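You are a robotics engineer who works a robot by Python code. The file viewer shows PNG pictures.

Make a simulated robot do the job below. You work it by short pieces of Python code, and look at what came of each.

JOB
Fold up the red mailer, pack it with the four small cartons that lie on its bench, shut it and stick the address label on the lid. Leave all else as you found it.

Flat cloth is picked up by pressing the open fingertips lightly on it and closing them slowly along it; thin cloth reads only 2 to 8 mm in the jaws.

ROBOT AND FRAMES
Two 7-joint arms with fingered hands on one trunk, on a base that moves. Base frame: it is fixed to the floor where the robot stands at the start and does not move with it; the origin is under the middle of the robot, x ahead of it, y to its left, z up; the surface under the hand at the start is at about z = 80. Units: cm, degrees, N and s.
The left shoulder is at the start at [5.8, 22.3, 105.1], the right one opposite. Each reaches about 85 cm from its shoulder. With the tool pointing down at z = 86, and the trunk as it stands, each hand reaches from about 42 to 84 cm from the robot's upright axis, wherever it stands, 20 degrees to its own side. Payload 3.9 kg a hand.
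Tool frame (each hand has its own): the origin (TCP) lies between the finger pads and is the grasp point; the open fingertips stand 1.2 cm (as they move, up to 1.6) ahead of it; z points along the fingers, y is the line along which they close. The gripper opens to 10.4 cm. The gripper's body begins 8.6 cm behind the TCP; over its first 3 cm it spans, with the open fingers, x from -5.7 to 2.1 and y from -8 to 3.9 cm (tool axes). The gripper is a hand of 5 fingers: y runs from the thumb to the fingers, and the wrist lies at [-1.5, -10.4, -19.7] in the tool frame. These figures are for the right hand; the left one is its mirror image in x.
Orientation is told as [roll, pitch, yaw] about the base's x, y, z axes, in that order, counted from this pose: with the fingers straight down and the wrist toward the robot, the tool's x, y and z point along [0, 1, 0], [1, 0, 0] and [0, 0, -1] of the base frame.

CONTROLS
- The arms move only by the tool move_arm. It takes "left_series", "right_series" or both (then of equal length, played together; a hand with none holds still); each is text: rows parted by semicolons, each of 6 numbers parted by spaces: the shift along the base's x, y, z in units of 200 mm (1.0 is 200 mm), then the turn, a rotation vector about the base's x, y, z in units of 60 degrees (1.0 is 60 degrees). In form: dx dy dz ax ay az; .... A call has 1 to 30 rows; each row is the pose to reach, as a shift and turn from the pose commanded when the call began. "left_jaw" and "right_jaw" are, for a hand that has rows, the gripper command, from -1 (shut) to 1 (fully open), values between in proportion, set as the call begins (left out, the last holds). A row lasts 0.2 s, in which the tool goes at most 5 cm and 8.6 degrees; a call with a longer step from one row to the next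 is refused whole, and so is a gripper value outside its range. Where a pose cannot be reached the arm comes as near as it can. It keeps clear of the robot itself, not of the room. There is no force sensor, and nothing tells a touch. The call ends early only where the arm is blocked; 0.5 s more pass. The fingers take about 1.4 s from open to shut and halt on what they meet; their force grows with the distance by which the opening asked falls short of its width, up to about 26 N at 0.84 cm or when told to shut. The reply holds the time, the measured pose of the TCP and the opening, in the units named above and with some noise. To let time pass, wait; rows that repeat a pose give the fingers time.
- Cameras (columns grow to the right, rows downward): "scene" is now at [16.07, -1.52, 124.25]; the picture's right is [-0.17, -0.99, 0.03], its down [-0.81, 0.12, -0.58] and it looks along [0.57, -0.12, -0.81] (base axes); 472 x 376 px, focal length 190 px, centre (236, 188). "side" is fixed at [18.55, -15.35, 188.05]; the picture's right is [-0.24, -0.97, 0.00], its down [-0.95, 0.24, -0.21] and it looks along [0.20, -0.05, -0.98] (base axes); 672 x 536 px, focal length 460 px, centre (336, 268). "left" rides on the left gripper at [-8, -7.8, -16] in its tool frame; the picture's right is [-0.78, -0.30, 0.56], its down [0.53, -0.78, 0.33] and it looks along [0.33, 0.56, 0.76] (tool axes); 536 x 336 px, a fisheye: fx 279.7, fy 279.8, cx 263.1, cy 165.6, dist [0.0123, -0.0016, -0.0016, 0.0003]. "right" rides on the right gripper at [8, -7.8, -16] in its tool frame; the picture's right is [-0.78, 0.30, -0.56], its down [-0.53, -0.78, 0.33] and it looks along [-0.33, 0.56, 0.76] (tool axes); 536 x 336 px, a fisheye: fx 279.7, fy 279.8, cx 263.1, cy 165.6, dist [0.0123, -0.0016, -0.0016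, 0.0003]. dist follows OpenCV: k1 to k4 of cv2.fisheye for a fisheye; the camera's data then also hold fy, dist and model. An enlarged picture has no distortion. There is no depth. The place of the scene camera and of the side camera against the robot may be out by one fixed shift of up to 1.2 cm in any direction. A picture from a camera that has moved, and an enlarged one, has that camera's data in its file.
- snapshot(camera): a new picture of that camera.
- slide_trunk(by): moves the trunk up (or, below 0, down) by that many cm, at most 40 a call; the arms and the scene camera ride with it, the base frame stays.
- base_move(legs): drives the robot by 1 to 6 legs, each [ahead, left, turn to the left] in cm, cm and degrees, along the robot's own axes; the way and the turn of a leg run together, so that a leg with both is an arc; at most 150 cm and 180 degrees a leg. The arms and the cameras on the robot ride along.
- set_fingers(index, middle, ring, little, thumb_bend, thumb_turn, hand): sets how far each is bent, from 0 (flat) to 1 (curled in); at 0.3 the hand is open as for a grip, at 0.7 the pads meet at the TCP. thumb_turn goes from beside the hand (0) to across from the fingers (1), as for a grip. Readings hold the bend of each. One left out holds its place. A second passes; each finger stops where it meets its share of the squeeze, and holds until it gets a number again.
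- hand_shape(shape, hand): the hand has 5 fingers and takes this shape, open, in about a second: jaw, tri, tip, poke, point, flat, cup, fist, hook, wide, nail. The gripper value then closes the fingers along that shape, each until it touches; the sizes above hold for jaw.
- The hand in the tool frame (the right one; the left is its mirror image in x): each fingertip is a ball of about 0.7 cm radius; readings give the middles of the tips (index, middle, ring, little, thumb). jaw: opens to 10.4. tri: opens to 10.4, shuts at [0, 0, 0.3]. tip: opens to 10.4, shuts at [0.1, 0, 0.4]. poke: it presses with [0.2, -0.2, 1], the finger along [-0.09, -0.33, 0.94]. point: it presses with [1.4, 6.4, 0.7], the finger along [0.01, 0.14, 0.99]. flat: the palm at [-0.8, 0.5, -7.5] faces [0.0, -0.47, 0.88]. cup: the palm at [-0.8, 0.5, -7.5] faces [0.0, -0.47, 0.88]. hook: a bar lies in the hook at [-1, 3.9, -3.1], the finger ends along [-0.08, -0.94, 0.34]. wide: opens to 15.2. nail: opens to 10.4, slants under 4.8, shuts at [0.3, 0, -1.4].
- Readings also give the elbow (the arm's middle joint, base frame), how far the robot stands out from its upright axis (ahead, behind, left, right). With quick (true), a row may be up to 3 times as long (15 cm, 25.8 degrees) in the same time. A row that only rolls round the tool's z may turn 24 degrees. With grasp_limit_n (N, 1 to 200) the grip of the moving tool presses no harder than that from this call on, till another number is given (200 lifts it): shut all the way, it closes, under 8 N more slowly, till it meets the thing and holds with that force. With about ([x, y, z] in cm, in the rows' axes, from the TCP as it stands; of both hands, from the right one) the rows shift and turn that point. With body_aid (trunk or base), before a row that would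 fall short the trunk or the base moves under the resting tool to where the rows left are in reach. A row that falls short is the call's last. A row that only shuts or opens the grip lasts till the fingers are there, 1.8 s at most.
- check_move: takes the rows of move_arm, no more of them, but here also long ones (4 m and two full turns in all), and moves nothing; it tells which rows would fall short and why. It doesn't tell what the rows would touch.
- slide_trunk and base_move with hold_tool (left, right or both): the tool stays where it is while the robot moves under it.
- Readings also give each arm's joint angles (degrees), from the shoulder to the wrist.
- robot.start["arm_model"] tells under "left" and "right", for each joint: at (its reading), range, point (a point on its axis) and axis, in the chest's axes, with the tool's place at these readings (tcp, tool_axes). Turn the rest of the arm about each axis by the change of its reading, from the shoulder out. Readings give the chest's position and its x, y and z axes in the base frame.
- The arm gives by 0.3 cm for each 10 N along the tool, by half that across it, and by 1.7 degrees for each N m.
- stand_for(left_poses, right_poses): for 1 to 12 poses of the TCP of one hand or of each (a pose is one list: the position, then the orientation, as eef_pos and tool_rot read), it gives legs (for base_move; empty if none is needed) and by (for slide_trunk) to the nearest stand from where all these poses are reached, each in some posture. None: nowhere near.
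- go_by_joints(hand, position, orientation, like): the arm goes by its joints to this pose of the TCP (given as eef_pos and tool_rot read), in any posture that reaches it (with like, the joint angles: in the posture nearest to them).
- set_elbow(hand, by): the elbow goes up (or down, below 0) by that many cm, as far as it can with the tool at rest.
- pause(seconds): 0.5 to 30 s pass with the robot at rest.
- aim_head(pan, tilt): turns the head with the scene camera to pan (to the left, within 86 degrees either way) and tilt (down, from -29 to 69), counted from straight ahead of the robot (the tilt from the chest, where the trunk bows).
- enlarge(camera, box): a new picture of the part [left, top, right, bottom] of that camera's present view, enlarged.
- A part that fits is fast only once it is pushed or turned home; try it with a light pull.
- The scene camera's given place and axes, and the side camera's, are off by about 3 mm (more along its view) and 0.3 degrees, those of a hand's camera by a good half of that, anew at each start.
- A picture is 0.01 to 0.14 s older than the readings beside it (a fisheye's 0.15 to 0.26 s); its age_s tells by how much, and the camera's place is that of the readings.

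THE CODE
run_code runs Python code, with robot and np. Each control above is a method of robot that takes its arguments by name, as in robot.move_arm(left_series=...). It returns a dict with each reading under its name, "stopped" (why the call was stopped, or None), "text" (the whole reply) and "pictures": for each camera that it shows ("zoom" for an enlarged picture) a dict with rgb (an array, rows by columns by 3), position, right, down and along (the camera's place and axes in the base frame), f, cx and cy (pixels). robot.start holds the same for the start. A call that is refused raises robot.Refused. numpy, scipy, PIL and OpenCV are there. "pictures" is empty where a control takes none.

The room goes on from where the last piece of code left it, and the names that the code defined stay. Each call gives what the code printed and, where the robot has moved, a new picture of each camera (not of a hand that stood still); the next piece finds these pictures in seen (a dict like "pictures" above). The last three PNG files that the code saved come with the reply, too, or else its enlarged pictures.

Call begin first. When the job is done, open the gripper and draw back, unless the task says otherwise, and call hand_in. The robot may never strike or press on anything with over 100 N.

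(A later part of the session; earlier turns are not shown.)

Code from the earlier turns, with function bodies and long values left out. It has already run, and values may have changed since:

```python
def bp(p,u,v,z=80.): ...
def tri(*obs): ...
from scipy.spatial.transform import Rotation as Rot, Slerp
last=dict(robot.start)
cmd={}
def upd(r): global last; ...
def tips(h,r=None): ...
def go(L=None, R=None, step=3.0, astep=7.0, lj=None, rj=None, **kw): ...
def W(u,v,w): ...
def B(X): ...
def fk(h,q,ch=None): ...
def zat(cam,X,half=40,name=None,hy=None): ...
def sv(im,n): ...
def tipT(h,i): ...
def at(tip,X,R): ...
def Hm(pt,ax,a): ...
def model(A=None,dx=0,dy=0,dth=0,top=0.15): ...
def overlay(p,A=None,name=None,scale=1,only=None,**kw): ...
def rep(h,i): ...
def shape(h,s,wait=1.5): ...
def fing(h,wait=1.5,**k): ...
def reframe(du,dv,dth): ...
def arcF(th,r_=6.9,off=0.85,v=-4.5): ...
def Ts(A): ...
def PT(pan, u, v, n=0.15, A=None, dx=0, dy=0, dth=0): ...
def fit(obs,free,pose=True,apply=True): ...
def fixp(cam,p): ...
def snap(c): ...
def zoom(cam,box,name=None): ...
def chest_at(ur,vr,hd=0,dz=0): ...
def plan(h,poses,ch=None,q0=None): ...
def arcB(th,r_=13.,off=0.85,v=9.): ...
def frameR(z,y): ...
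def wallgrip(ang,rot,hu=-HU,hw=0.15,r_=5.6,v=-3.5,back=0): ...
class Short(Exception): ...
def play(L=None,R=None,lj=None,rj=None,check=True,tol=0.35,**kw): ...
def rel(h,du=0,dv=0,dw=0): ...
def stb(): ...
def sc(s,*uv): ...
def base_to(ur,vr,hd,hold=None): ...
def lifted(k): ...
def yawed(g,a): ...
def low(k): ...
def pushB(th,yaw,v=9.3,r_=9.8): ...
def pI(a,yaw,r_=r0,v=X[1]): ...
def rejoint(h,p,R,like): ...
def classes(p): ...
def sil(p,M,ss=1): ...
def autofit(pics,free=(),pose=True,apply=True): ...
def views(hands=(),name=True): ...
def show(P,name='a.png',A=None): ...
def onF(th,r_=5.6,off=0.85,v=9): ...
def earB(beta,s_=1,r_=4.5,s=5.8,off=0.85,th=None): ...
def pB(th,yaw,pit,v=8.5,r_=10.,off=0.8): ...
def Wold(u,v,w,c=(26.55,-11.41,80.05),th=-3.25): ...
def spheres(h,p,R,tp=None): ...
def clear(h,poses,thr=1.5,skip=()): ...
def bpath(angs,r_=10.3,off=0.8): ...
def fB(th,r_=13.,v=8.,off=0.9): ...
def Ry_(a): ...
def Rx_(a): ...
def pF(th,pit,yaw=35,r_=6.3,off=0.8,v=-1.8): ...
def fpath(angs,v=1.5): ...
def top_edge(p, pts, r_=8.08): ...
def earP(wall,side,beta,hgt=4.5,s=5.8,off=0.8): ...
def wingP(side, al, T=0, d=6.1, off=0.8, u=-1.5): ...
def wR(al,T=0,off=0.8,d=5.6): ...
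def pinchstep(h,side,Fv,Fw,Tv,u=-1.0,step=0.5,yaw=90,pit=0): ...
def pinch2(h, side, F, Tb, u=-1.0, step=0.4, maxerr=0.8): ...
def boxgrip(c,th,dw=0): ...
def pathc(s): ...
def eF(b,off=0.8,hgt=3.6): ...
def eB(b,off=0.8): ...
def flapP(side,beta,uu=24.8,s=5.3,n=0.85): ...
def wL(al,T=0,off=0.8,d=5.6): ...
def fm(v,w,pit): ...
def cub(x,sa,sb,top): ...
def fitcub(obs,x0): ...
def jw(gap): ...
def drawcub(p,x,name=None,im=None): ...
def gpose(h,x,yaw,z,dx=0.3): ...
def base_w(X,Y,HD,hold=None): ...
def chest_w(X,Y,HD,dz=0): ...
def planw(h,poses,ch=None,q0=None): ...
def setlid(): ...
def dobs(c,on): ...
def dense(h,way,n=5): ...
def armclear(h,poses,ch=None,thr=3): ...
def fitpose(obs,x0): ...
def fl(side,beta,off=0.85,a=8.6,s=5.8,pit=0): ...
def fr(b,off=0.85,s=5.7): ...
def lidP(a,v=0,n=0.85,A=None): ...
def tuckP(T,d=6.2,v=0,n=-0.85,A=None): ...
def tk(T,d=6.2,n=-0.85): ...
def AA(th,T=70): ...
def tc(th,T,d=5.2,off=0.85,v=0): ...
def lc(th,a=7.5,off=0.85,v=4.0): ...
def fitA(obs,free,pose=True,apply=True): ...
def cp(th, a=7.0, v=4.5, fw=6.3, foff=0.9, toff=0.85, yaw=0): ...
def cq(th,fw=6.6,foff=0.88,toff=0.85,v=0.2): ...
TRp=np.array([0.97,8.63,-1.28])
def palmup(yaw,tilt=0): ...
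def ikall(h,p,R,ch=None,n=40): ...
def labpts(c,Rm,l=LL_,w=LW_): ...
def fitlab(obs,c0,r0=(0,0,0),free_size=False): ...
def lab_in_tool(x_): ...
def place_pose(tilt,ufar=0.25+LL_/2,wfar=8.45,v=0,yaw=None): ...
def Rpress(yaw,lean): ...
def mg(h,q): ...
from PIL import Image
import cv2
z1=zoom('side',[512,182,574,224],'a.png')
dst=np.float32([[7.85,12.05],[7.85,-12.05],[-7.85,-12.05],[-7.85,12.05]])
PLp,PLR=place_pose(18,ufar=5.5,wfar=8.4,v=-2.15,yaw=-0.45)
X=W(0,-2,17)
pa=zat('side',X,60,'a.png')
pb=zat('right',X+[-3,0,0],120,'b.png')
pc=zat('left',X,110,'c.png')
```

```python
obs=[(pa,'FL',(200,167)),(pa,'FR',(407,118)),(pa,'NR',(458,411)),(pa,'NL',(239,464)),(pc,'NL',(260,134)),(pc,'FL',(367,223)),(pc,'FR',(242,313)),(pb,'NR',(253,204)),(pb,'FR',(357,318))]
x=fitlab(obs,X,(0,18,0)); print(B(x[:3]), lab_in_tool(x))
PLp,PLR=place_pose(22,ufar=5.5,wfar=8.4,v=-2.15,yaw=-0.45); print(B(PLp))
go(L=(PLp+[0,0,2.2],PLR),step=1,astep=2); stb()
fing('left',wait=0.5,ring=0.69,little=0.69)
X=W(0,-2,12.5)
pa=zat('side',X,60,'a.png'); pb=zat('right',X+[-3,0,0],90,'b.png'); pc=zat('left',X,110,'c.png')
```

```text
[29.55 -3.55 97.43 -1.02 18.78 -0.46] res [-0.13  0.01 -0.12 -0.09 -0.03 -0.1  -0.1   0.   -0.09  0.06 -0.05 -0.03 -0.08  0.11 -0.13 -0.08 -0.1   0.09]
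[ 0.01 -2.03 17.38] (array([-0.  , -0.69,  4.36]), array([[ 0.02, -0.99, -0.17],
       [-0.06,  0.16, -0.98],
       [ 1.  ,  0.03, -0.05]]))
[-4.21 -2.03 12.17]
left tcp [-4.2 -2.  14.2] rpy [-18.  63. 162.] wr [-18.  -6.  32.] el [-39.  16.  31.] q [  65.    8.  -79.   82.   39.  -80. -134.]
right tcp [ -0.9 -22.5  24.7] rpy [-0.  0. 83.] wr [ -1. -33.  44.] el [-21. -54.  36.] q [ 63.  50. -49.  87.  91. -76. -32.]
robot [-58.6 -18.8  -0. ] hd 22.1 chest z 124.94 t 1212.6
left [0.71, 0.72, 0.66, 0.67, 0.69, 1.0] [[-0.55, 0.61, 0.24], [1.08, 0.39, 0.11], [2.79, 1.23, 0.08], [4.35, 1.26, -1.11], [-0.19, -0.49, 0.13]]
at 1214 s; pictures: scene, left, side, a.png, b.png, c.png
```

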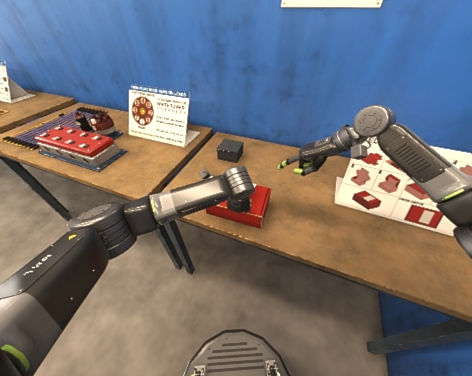

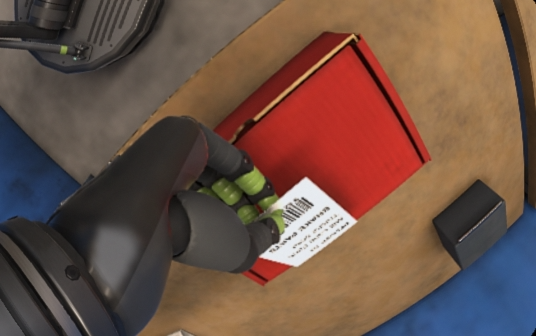

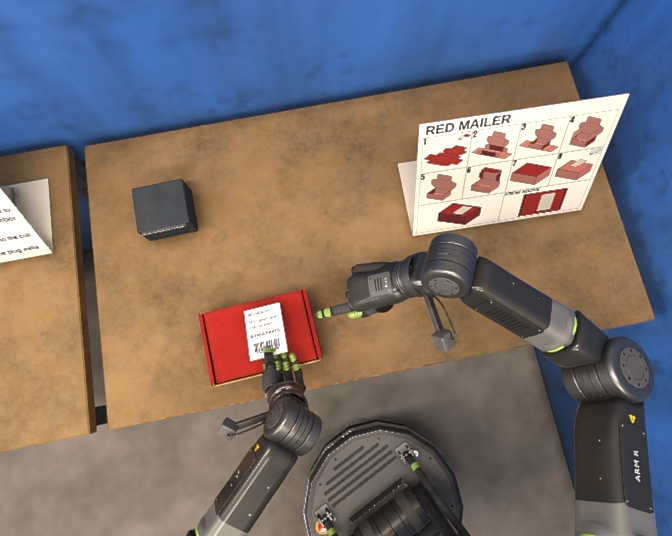

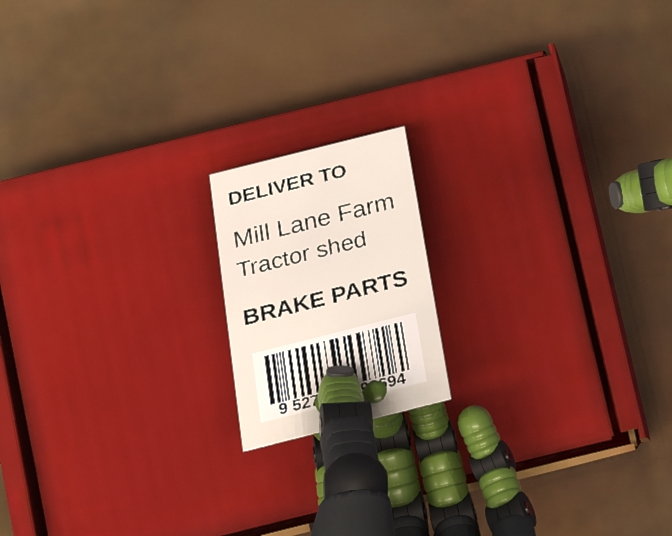

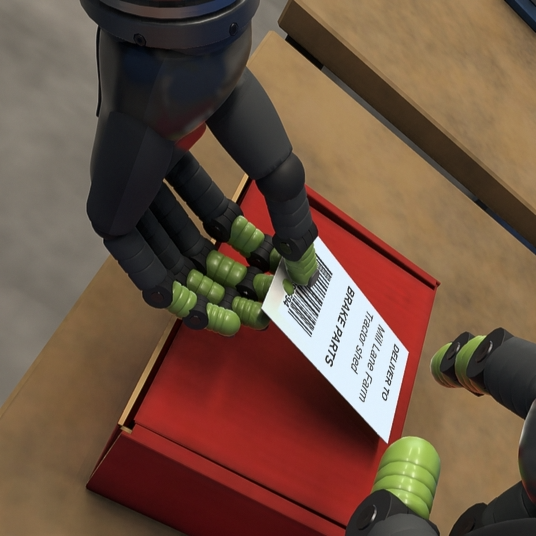

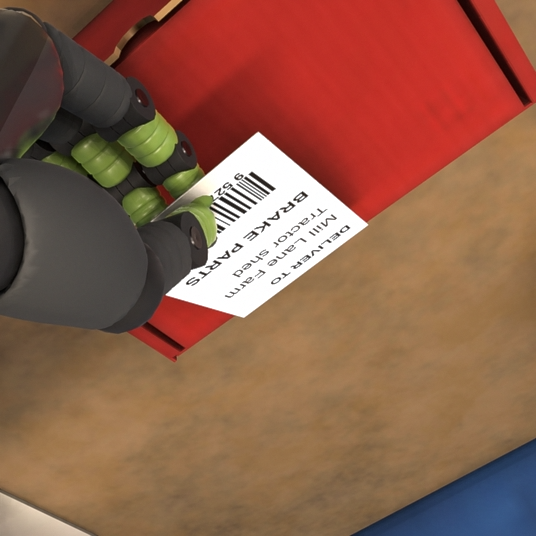

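```python
obs=[(pa,'FL',(209,174)),(pa,'FR',(405,126)),(pa,'NR',(451,400)),(pa,'NL',(243,451)),(pc,'NL',(258,131)),(pc,'FL',(368,224)),(pc,'FR',(244,318)),(pb,'NR',(262,309)),(pb,'FR',(388,443)),(pb,'FL',(409,353))]
x=fitlab(obs,X,(0,18,0)); print(B(x[:3]), lab_in_tool(x))
Rl=Rot.from_euler('xyz',x[3:6],degrees=True).as_matrix()
print({k:B(v).round(2) for k,v in labpts(x[:3],Rl).items()})
print('box corner BL', B(bp(pc,532,101,88.5)),B(bp(pb,440,285,88.5)),'BR',B(bp(pc,174,361,88.5)),B(bp(pa,552,44,88.5)))
t_=tri((pc,532,101),(pb,440,285)); print(t_)
print(B(cmd['left'][0]),B(last['left_eef_pos']))
```

```text
[29.69 -3.56 93.06 -2.24 21.5  -0.77] res [-0.1  -0.02 -0.1  -0.11 -0.03 -0.13 -0.09 -0.02 -0.05  0.04 -0.01  0.02 -0.08  0.07 -0.17 -0.09 -0.05  0.13 -0.12 -0.08]
[ 0.15 -2.04 13.01] (array([ 0.11, -0.83,  4.45]), array([[ 0.03, -0.98, -0.18],
       [-0.08,  0.18, -0.98],
       [ 1.  ,  0.04, -0.07]]))
{'FL': array([ 5.44,  1.78, 10.77]), 'FR': array([ 5.53, -5.89, 11.05]), 'NR': array([-5.14, -5.86, 15.25]), 'NL': array([-5.22,  1.81, 14.97])}
box corner BL [ 7.55 11.24  8.45] [ 7.94 12.15  8.45] BR [  8.01 -12.14   8.45] [  7.65 -12.02   8.45]
(array([37.11,  9.64, 88.94]), [0.27, 0.27])
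[-4.21 -2.03 14.37] [-4.22 -1.97 14.21]
at 1214 s; pictures: none, as the robot has not moved
```

```python
LC=cmd['left'][1].T@(x[:3]-cmd['left'][0]); LR=cmd['left'][1].T@Rl
PLp,PLR=place_pose(22,ufar=5.55,wfar=8.4,v=-2.1,yaw=-0.5); print(B(PLp))
go(L=(PLp+[0,0,0.5],PLR),step=0.6,astep=1.5)
RP=Rpress(72,8)
way=[at(TRp,W(4.5,-8,18),RP),at(TRp,W(4.5,-2.1,12.5),RP)]
planw('right',dense('right',way,2))
go(R=way,step=2); stb()
print(B(tips('right')[0]) if tips('right') is not None else '')
X=W(0,-2,10.8)
pa=zat('side',X,60,'a.png'); pb=zat('right',X+[0,0,0],130,'b.png'); pc=zat('left',X,110,'c.png')
```

```text
[-4.11 -2.11 11.95]
tcp [ 30. -21. 101.] err 0.0 [ 64.  44. -53.  81.  83. -75. -27.] wr [ 30. -30. 122.] el [ 10. -52. 115.] sh [-19. -40. 125.]
tcp [ 32. -18.  98.] err 0.0 [ 66.  36. -57.  73.  76. -73. -21.] wr [ 31. -26. 119.] el [ 11. -48. 114.] sh [-19. -40. 125.]
tcp [ 32. -15.  95.] err 0.0 [ 65.  32. -59.  69.  74. -70. -21.] wr [ 31. -23. 116.] el [ 11. -45. 113.] sh [-19. -40. 125.]
tcp [ 32. -12.  92.] err 0.0 [ 64.  27. -60.  63.  72. -67. -22.] wr [ 31. -20. 113.] el [ 11. -42. 112.] sh [-19. -40. 125.]
left tcp [-4.1 -2.  12.3] rpy [-21.  62. 158.] wr [-17.  -6.  30.] el [-39.  16.  31.] q [  64.    7.  -81.   80.   38.  -78. -134.]
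right tcp [  2.6 -10.5  12.5] rpy [ 0.  8. 72.] wr [  2. -18.  33.] el [-19. -41.  32.] q [ 64.  26. -59.  64.  71. -67. -22.]
robot [-58.6 -18.8  -0. ] hd 22.1 chest z 124.94 t 1218.5
[ 4.36 -1.88 12.66]
at 1218 s; pictures: scene, right, left, side, a.png, b.png, c.png
```

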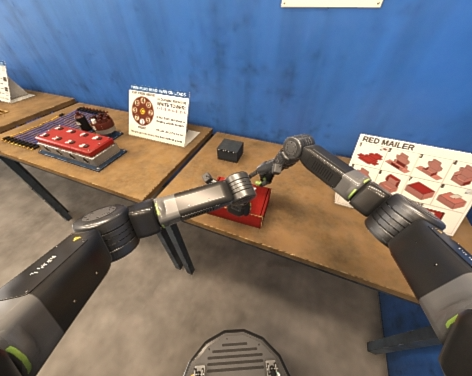

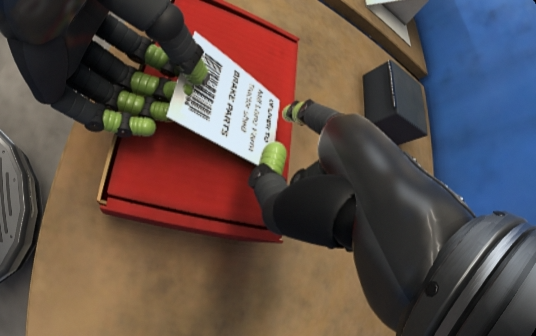

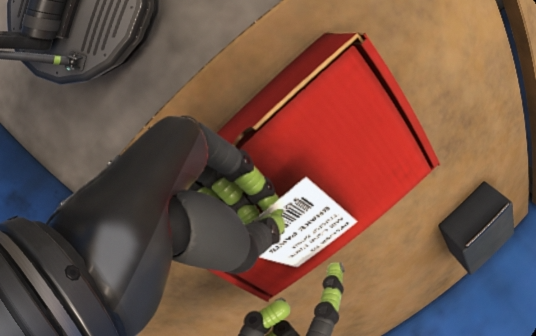

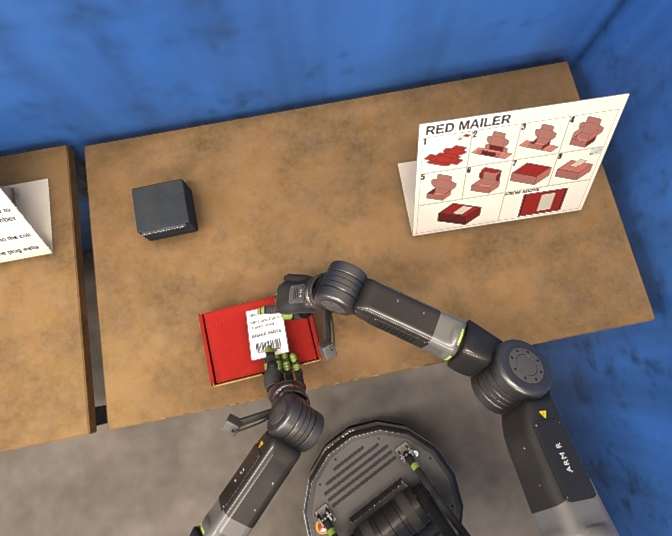

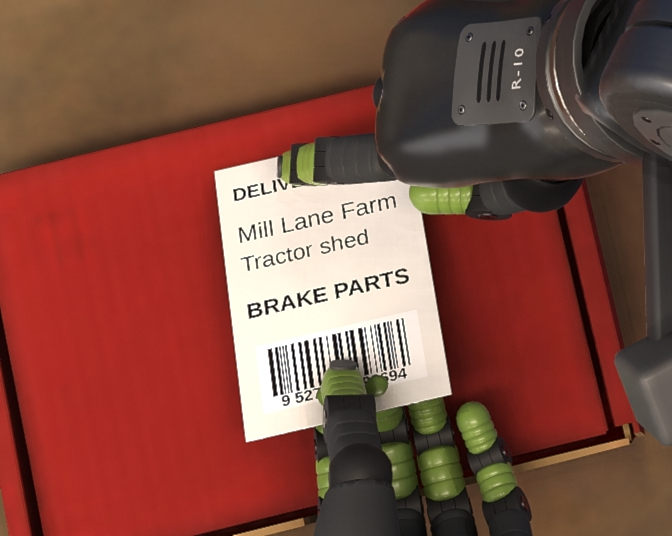

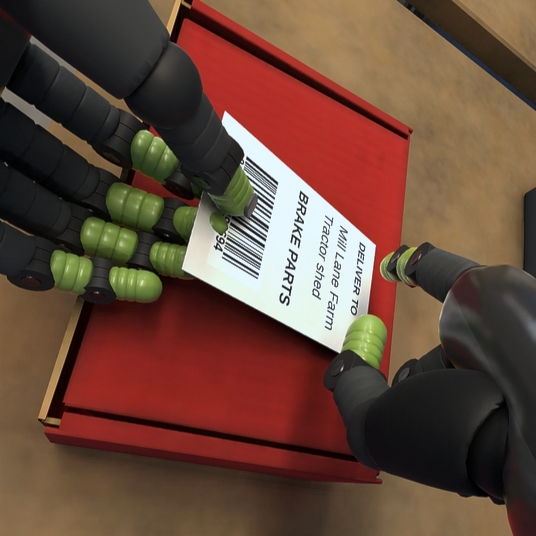

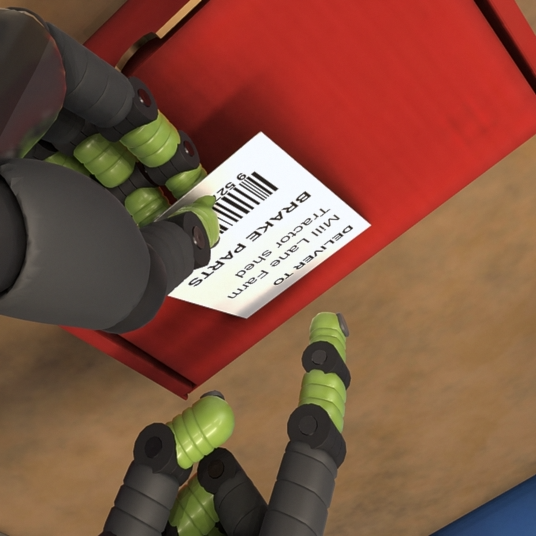

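```python
def labcorn():
    p=zoom('left',[255,170,365,280]); im=np.asarray(p['rgb']).astype(int)
    m=((im.min(2)>175)).astype('uint8'); n,lab,st,_=cv2.connectedComponentsWithStats(m); k=1+np.argmax(st[1:,4]); ys,xs=np.nonzero(lab==k)
    return p,[(xs[i],ys[i]) for i in (np.argmax(xs),np.argmax(ys),np.argmin(ys))]
print(labcorn()[1])
for dz in (0.25,0.0,-0.25):
    go(L=(PLp+[0,0,dz],PLR),step=0.15); upd(robot.pause(seconds=0.5)); print(dz,B(last['left_eef_pos']),labcorn()[1])
X=W(0,-2,10.5)
pa=zat('side',X,60,'a.png'); pb=zat('right',X+[0,0,0],130,'b.png'); pc=zat('left',X,110,'c.png')
```

```text
[(np.int64(292), np.int64(146)), (np.int64(205), np.int64(207)), (np.int64(228), np.int64(97))]
0.25 [-4.05 -2.07 12.01] [(np.int64(476), np.int64(242)), (np.int64(196), np.int64(404)), (np.int64(228), np.int64(33))]
0.0 [-4.01 -2.08 11.8 ] [(np.int64(486), np.int64(255)), (np.int64(331), np.int64(333)), (np.int64(226), np.int64(30))]
-0.25 [-4.07 -2.02 11.63] [(np.int64(493), np.int64(259)), (np.int64(181), np.int64(443)), (np.int64(224), np.int64(28))]
at 1222 s; pictures: scene, left, side, a.png, b.png, c.png
```

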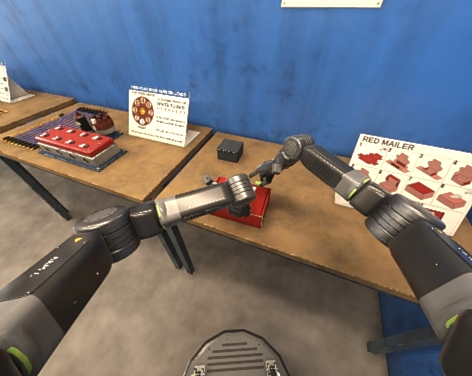

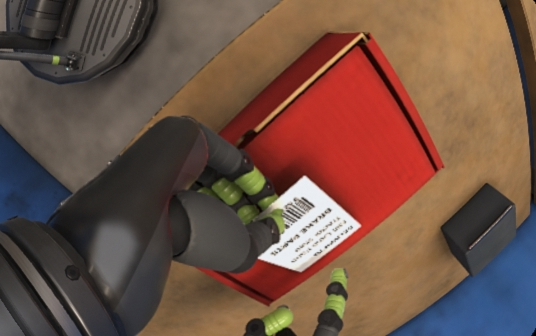

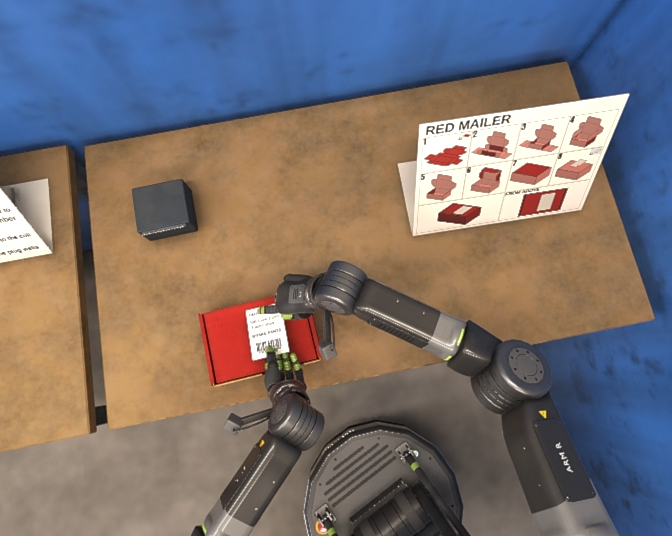

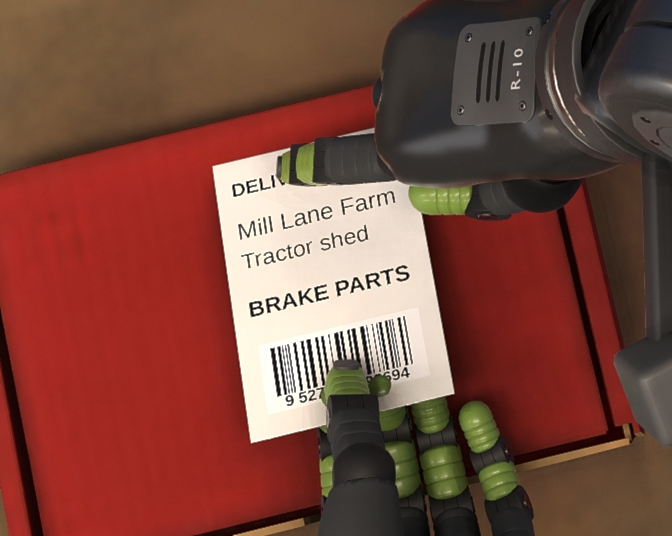

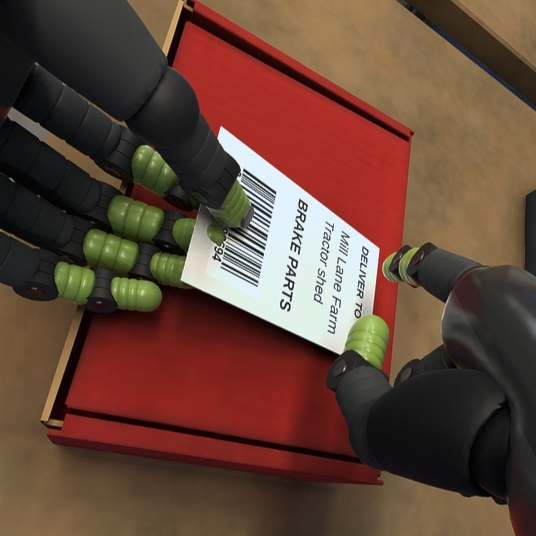

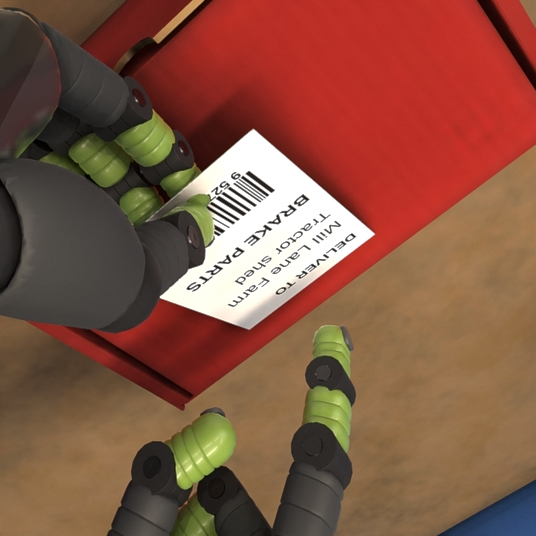

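```python
obs=[(pa,'FL',(212,166)),(pa,'NR',(455,394)),(pa,'NL',(250,442)),(pc,'NL',(254,128)),(pc,'FL',(375,234)),(pc,'FR',(250,331)),(pb,'NR',(181,280)),(pb,'NL',(221,126)),(pb,'FL',(379,248))]
x=fitlab(obs,X,(0,18,0)); print(B(x[:3]))
Rl=Rot.from_euler('xyz',x[3:6],degrees=True).as_matrix()
print({k:B(v).round(2) for k,v in labpts(x[:3],Rl).items()})
print('side only',[B(bp(pa,*uv,z)).round(2) for uv,z in (((212,166),88.55),)])
print(tips('left').round(2), tips('right').round(2))
print(B(tri((pc,333,337),(pb,396,265))[0]))
```

```text
[29.97 -3.54 90.56 -0.96 18.42 -0.66] res [-0.13 -0.07 -0.13 -0.17 -0.11 -0.06 -0.04  0.06 -0.02 -0.02 -0.09  0.05 -0.11  0.09 -0.17 -0.08 -0.03  0.05]
[ 0.44 -2.02 10.51]
{'FL': array([5.86, 1.81, 8.64]), 'FR': array([ 5.89, -5.86,  8.76]), 'NR': array([-4.98, -5.85, 12.38]), 'NL': array([-5.02,  1.82, 12.26])}
side only [array([5.78, 1.73, 8.5 ])]
[[25.45 -2.84 91.13]
 [25.33 -4.49 91.1 ]
 [24.83 -6.02 90.08]
 [23.65 -7.57 90.31]
 [25.81 -3.4  92.09]] [[ 33.9   -3.43  92.72]
 [ 33.06 -12.25  98.32]
 [ 34.43 -12.92  99.02]
 [ 35.57 -13.32  99.42]
 [ 31.64  -8.24  94.8 ]]
[ 4.4  -1.69 12.8 ]
at 1222 s; pictures: none, as the robot has not moved
```

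```python
def rt(n=4):
    a=[]
    for i in range(n):
        upd(robot.pause(seconds=0.5)); a.append(B(tips('right')[0]))
    return np.mean(a,0).round(2)
go(R=at(TRp,W(4.85,-2.25,10.3),RP),step=0.6); print(10.3,rt(2),labcorn()[1])
for w_ in (9.9,9.7,9.5):
    go(R=at(TRp,W(4.85,-2.25,w_),RP),step=0.15); print(w_,rt(2),last['right_fingertips'][0],labcorn()[1])
X=W(3,-2,9.5)
pa=zat('side',X,50,'a.png'); pb=zat('right',X+[0,0,0],90,'b.png'); pc=zat('left',X,70,'c.png')
```

```text
10.3 [ 4.78 -2.14 10.3 ] [(np.int64(298), np.int64(150)), (np.int64(147), np.int64(272)), (np.int64(215), np.int64(86))]
9.9 [ 4.82 -2.11 10.03] [1.04, 8.62, -1.37] [(np.int64(493), np.int64(259)), (np.int64(56), np.int64(415)), (np.int64(225), np.int64(27))]
9.7 [ 4.9  -2.13  9.8 ] [1.04, 8.62, -1.37] [(np.int64(493), np.int64(260)), (np.int64(382), np.int64(344)), (np.int64(224), np.int64(28))]
9.5 [ 4.72 -2.    9.58] [1.04, 8.62, -1.37] [(np.int64(493), np.int64(260)), (np.int64(38), np.int64(380)), (np.int64(224), np.int64(28))]
at 1230 s; pictures: scene, right, side, a.png, b.png, c.png
```

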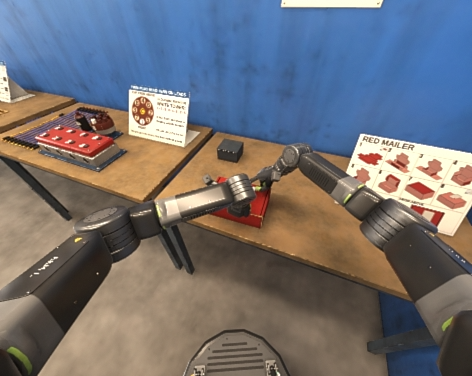

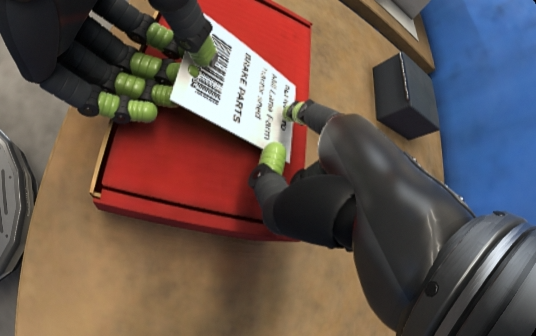

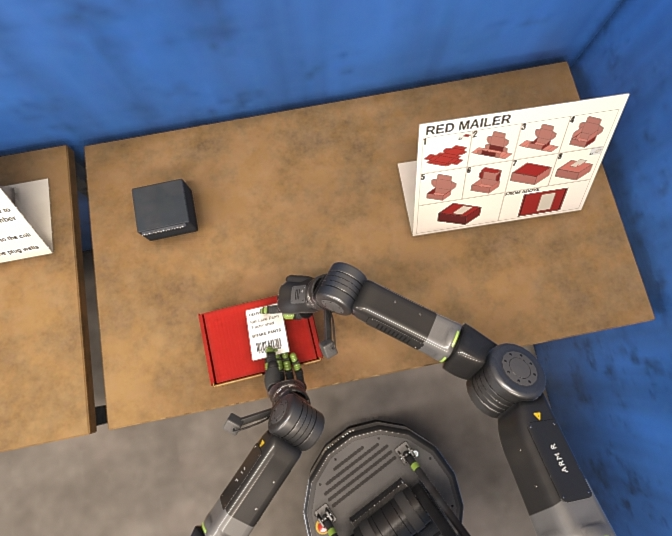

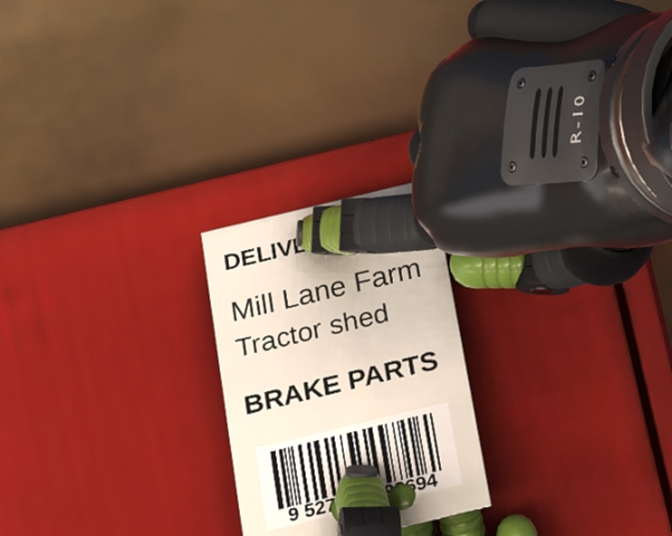

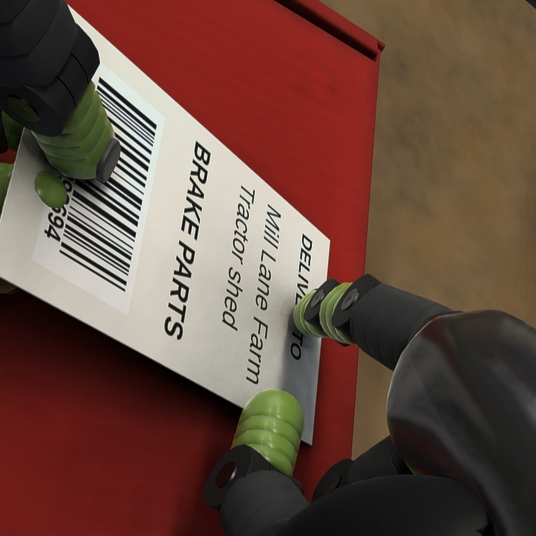

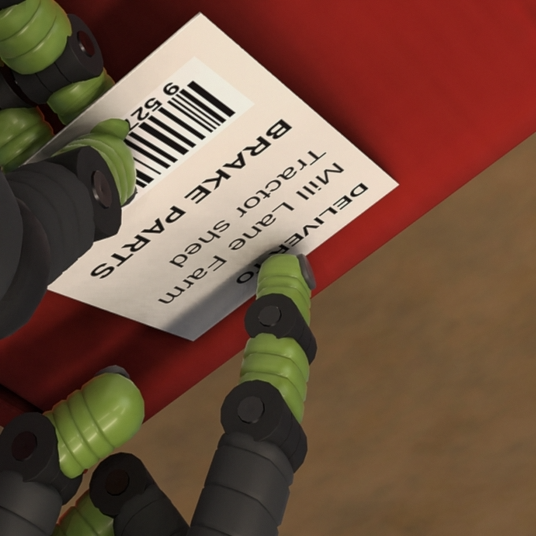

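```python
def tipimg():
    p=zoom('left',[305,222,365,282]); return p
q0=tipimg()
for w_ in (9.3,9.15):
    go(R=at(TRp,W(4.85,-2.25,w_),RP),step=0.15); print(w_,rt(4),last['right_fingertips'][0],last['right_tool_rot'],labcorn()[1])
q1=tipimg()
Image.fromarray(np.hstack([np.asarray(q0['rgb']),np.asarray(q1['rgb'])]).astype('uint8')).save('a.png')
```

```text
9.3 [ 4.81 -1.92  9.31] [0.96, 8.77, -1.42] [0.1, 8.2, 71.2] [(np.int64(493), np.int64(259)), (np.int64(45), np.int64(411)), (np.int64(224), np.int64(28))]
9.15 [ 4.74 -2.05  9.43] [1.01, 8.77, -1.48] [0.1, 8.2, 71.2] [(np.int64(493), np.int64(260)), (np.int64(37), np.int64(408)), (np.int64(225), np.int64(28))]
at 1235 s; pictures: scene, side, a.png
```

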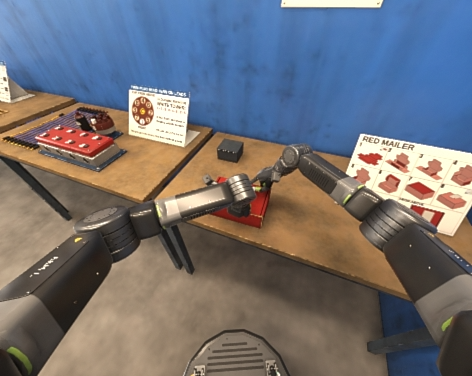

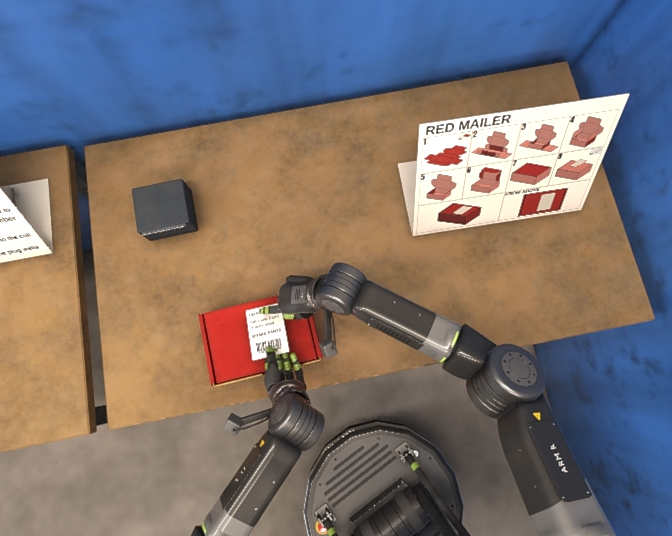

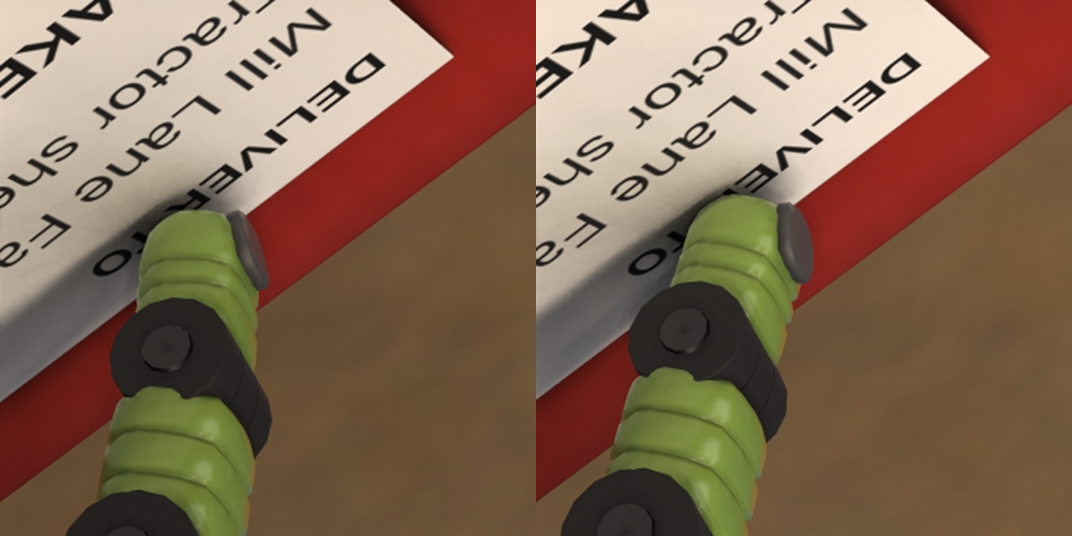

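```python
fing('left',wait=0.5,thumb_bend=0.5,index=0.70,middle=0.70)
X=W(-2,-2,11)
pa=zat('side',X,55,'a.png'); pb=zat('right',X+[0,0,0],120,'b.png'); pc=zat('left',X,100,'c.png')
```

```text
left [0.7, 0.7, 0.69, 0.69, 0.58, 1.0] [[-0.6, 0.66, 0.37], [1.05, 0.76, 0.53], [2.79, 0.83, -0.03], [4.3, 1.13, -1.18], [0.21, -3.4, 0.23]]
at 1237 s; pictures: scene, left, side, a.png, b.png, c.png
```

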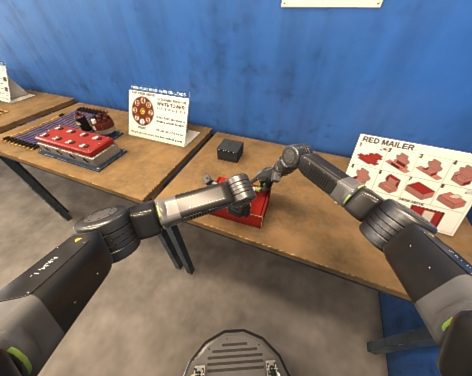

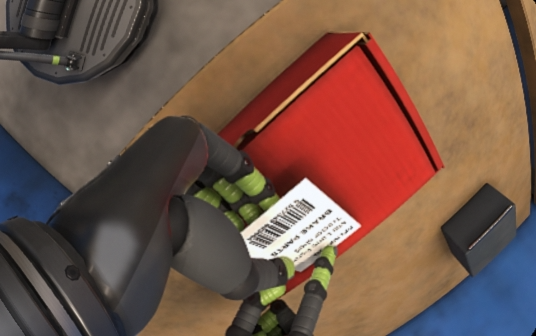

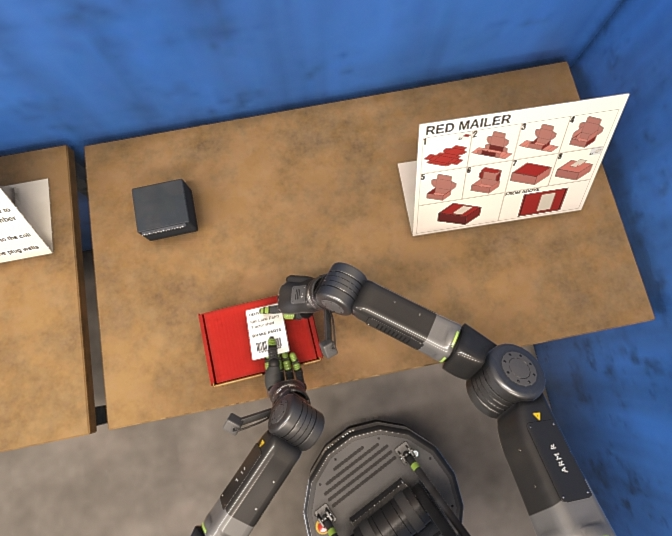

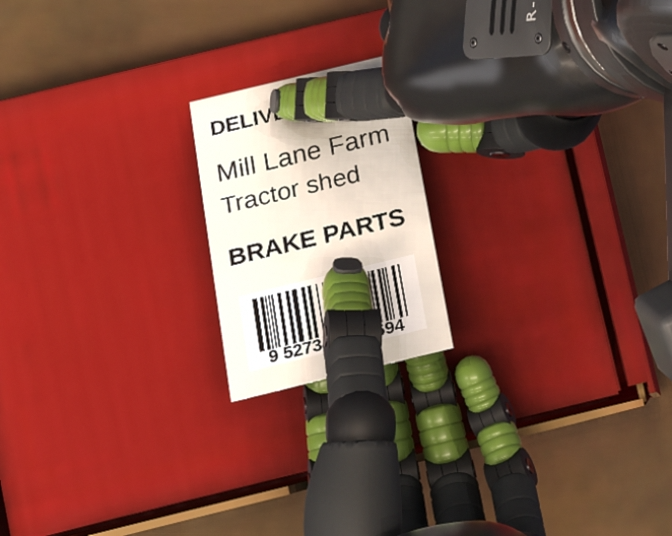

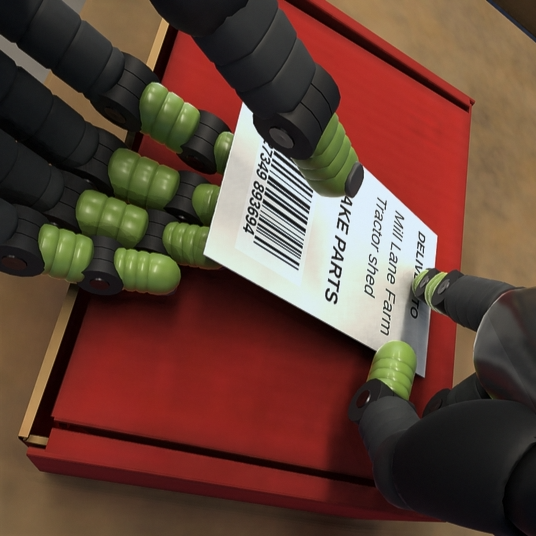

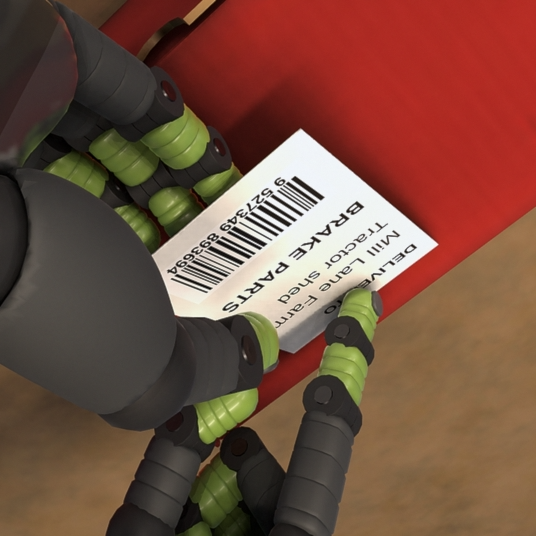

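```python
go(L=rel('left',du=-1.0),R=at(TRp,W(4.85,-2.25,9.05),RP),step=0.2); stb()
pa=zat('side',X,55,'a.png'); pb=zat('right',X+[0,0,0],120,'b.png')
```

```text
left tcp [-5.  -2.1 11.6] rpy [-21.  62. 158.] wr [-18.  -6.  29.] el [-39.  16.  30.] q [  63.    8.  -82.   82.   37.  -78. -133.]
right tcp [  3.1 -10.5   9. ] rpy [ 0.  8. 72.] wr [  2. -18.  30.] el [-19. -40.  31.] q [ 61.  25. -59.  59.  71. -64. -25.]
robot [-58.6 -18.8  -0. ] hd 22.1 chest z 124.94 t 1238.1
at 1238 s; pictures: scene, left, side, a.png, b.png
```

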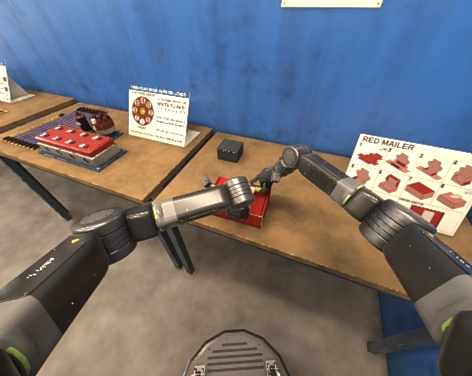

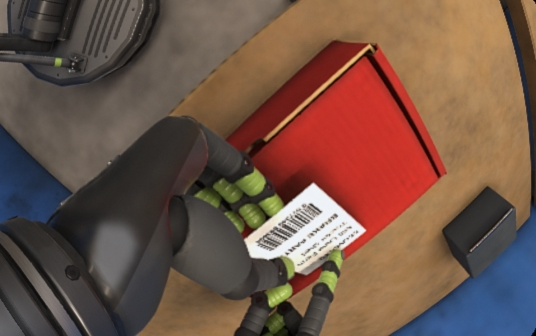

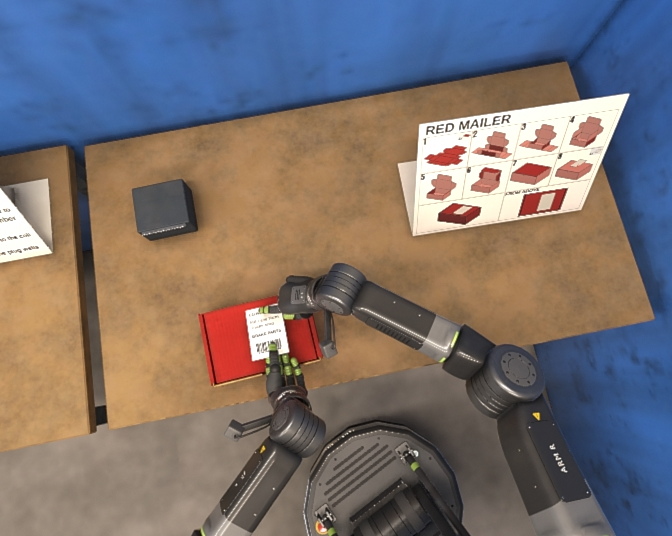

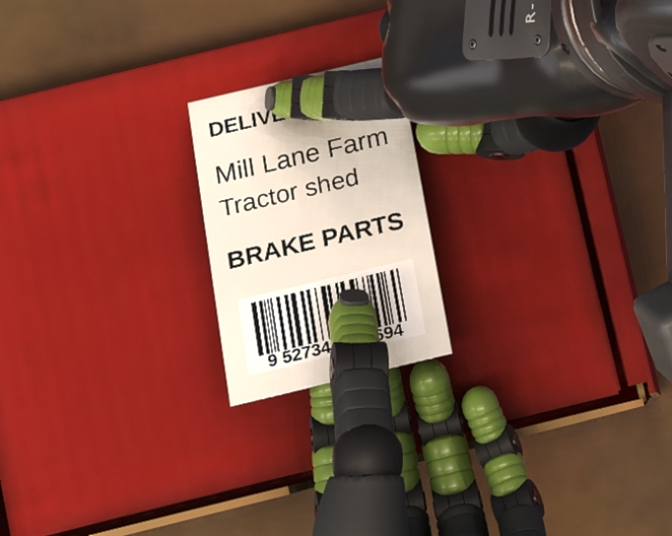

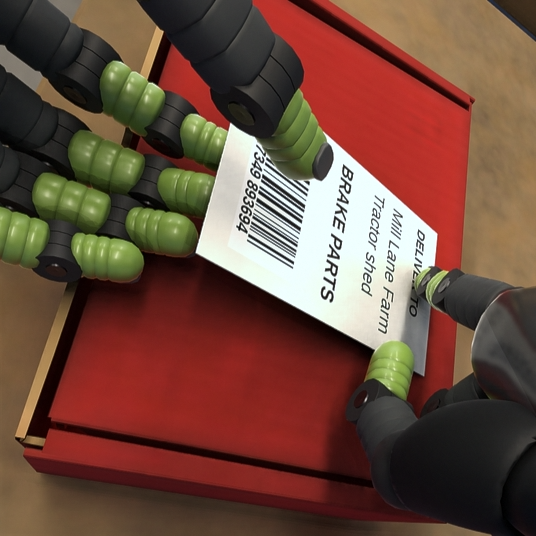

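```python
go(L=rel('left',du=-2.5,dw=0.1),step=0.25); stb(); print(rt(2),last['right_fingertips'][0])
pa=zat('side',X,55,'a.png'); pb=zat('right',X+[0,0,0],120,'b.png'); pc=zat('left',X,100,'c.png')
```

```text
left tcp [-7.6 -2.1 11.8] rpy [-21.  62. 158.] wr [-21.  -6.  29.] el [-40.  17.  30.] q [  62.   11.  -82.   88.   36.  -81. -130.]
right tcp [  3.1 -10.6   9. ] rpy [ 0.  8. 72.] wr [  2. -18.  30.] el [-19. -40.  31.] q [ 61.  25. -59.  59.  71. -64. -25.]
robot [-58.6 -18.8  -0. ] hd 22.1 chest z 124.94 t 1240.7
[ 5.03 -1.74  9.35] [0.89, 8.86, -1.61]
at 1242 s; pictures: scene, left, side, a.png, b.png, c.png
```

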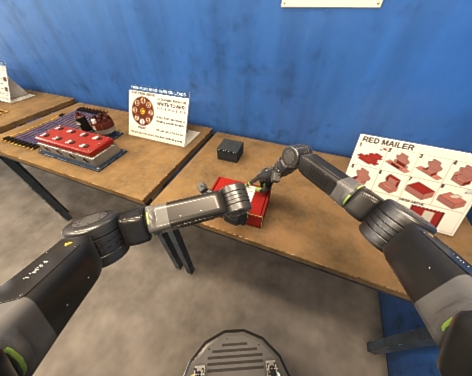

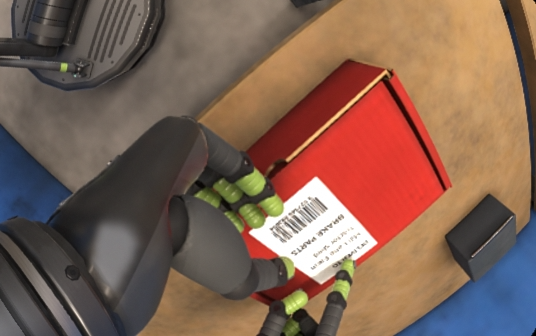

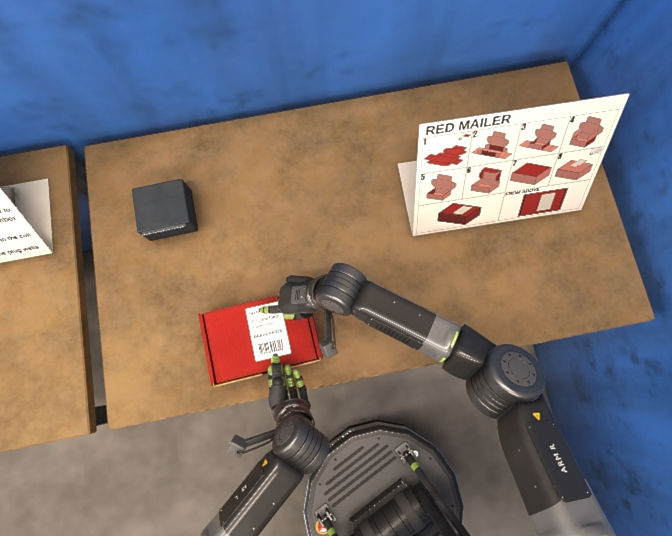

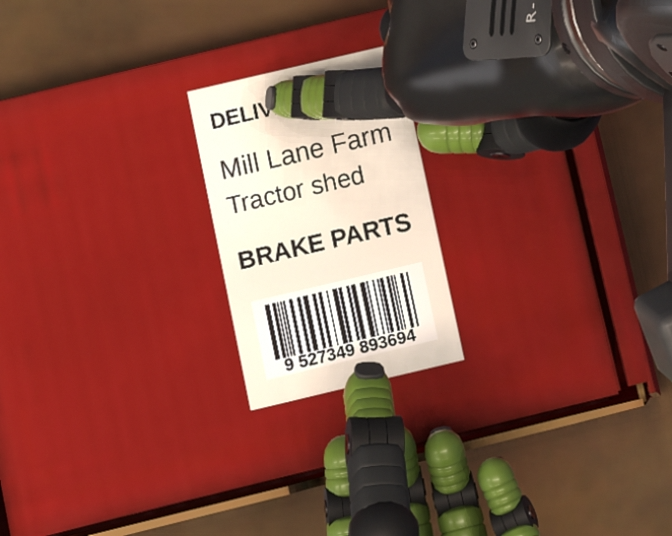

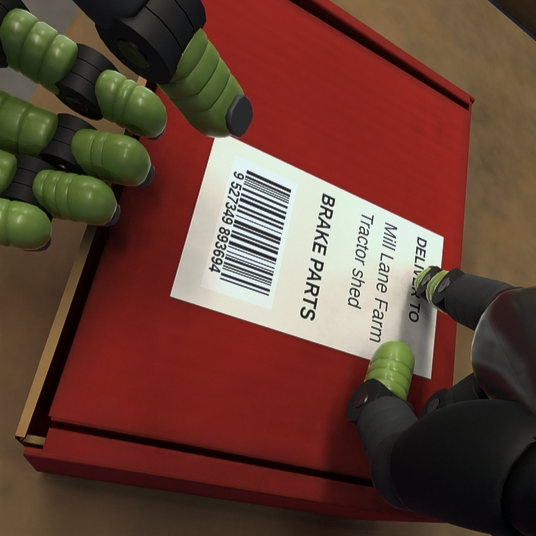

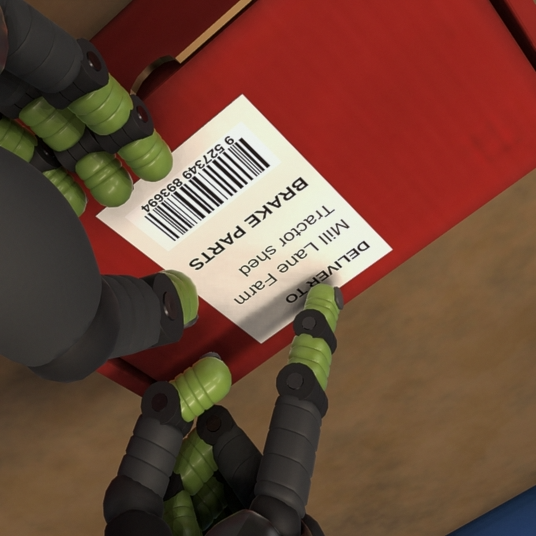

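```python
def lidw(u): return 80.05+8.45-(7.3-u)/15*0.5
def onlid(p,uv):
    z=88.3
    for i in range(3): q=B(bp(p,*uv,z)); z=lidw(q[0])
    return q.round(2)
print([onlid(pa,uv) for uv in [(187,92),(465,360),(250,410)]])
go(L=rel('left',du=-4,dw=4),step=1); stb()
```

```text
[array([6.16, 1.73, 8.41]), array([-5.34, -5.86,  8.03]), array([-5.26,  1.82,  8.03])]
left tcp [-11.6  -2.1  15.7] rpy [-21.  62. 158.] wr [-25.  -6.  33.] el [-41.  19.  31.] q [  64.   15.  -81.  102.   38.  -89. -126.]
right tcp [  3.1 -10.6   9. ] rpy [ 0.  8. 72.] wr [  2. -18.  30.] el [-19. -40.  31.] q [ 61.  25. -59.  59.  71. -64. -25.]
robot [-58.6 -18.8  -0. ] hd 22.1 chest z 124.94 t 1243.4
at 1243 s; pictures: scene, left, side
```

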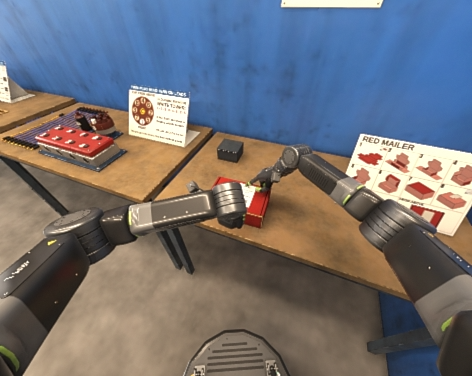

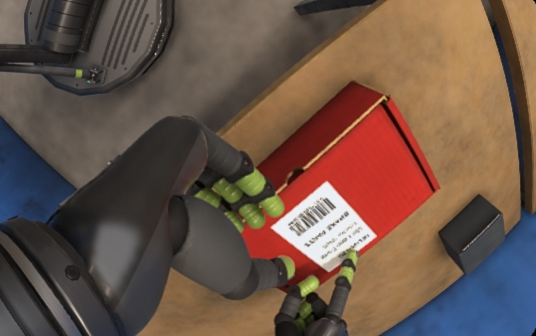

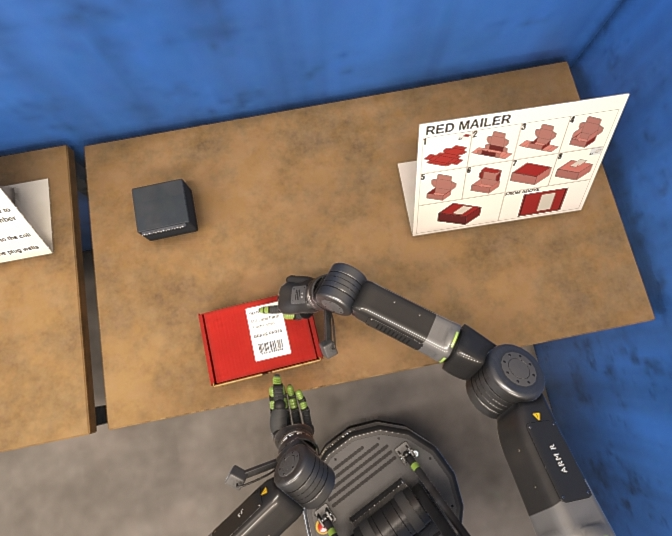

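```python
X=W(0,-2,8.3)
p0=zat('side',X,70,'a.png')
go(R=at(TRp,W(4.1,-2.25,9.05),RP),step=0.15); print(rt(2),last['right_fingertips'][0])
p1=zat('side',X,70,'b.png')
```

```text
[ 4.15 -1.91  9.17] [0.89, 8.86, -1.61]
at 1246 s; pictures: scene, right, side, a.png, b.png
```

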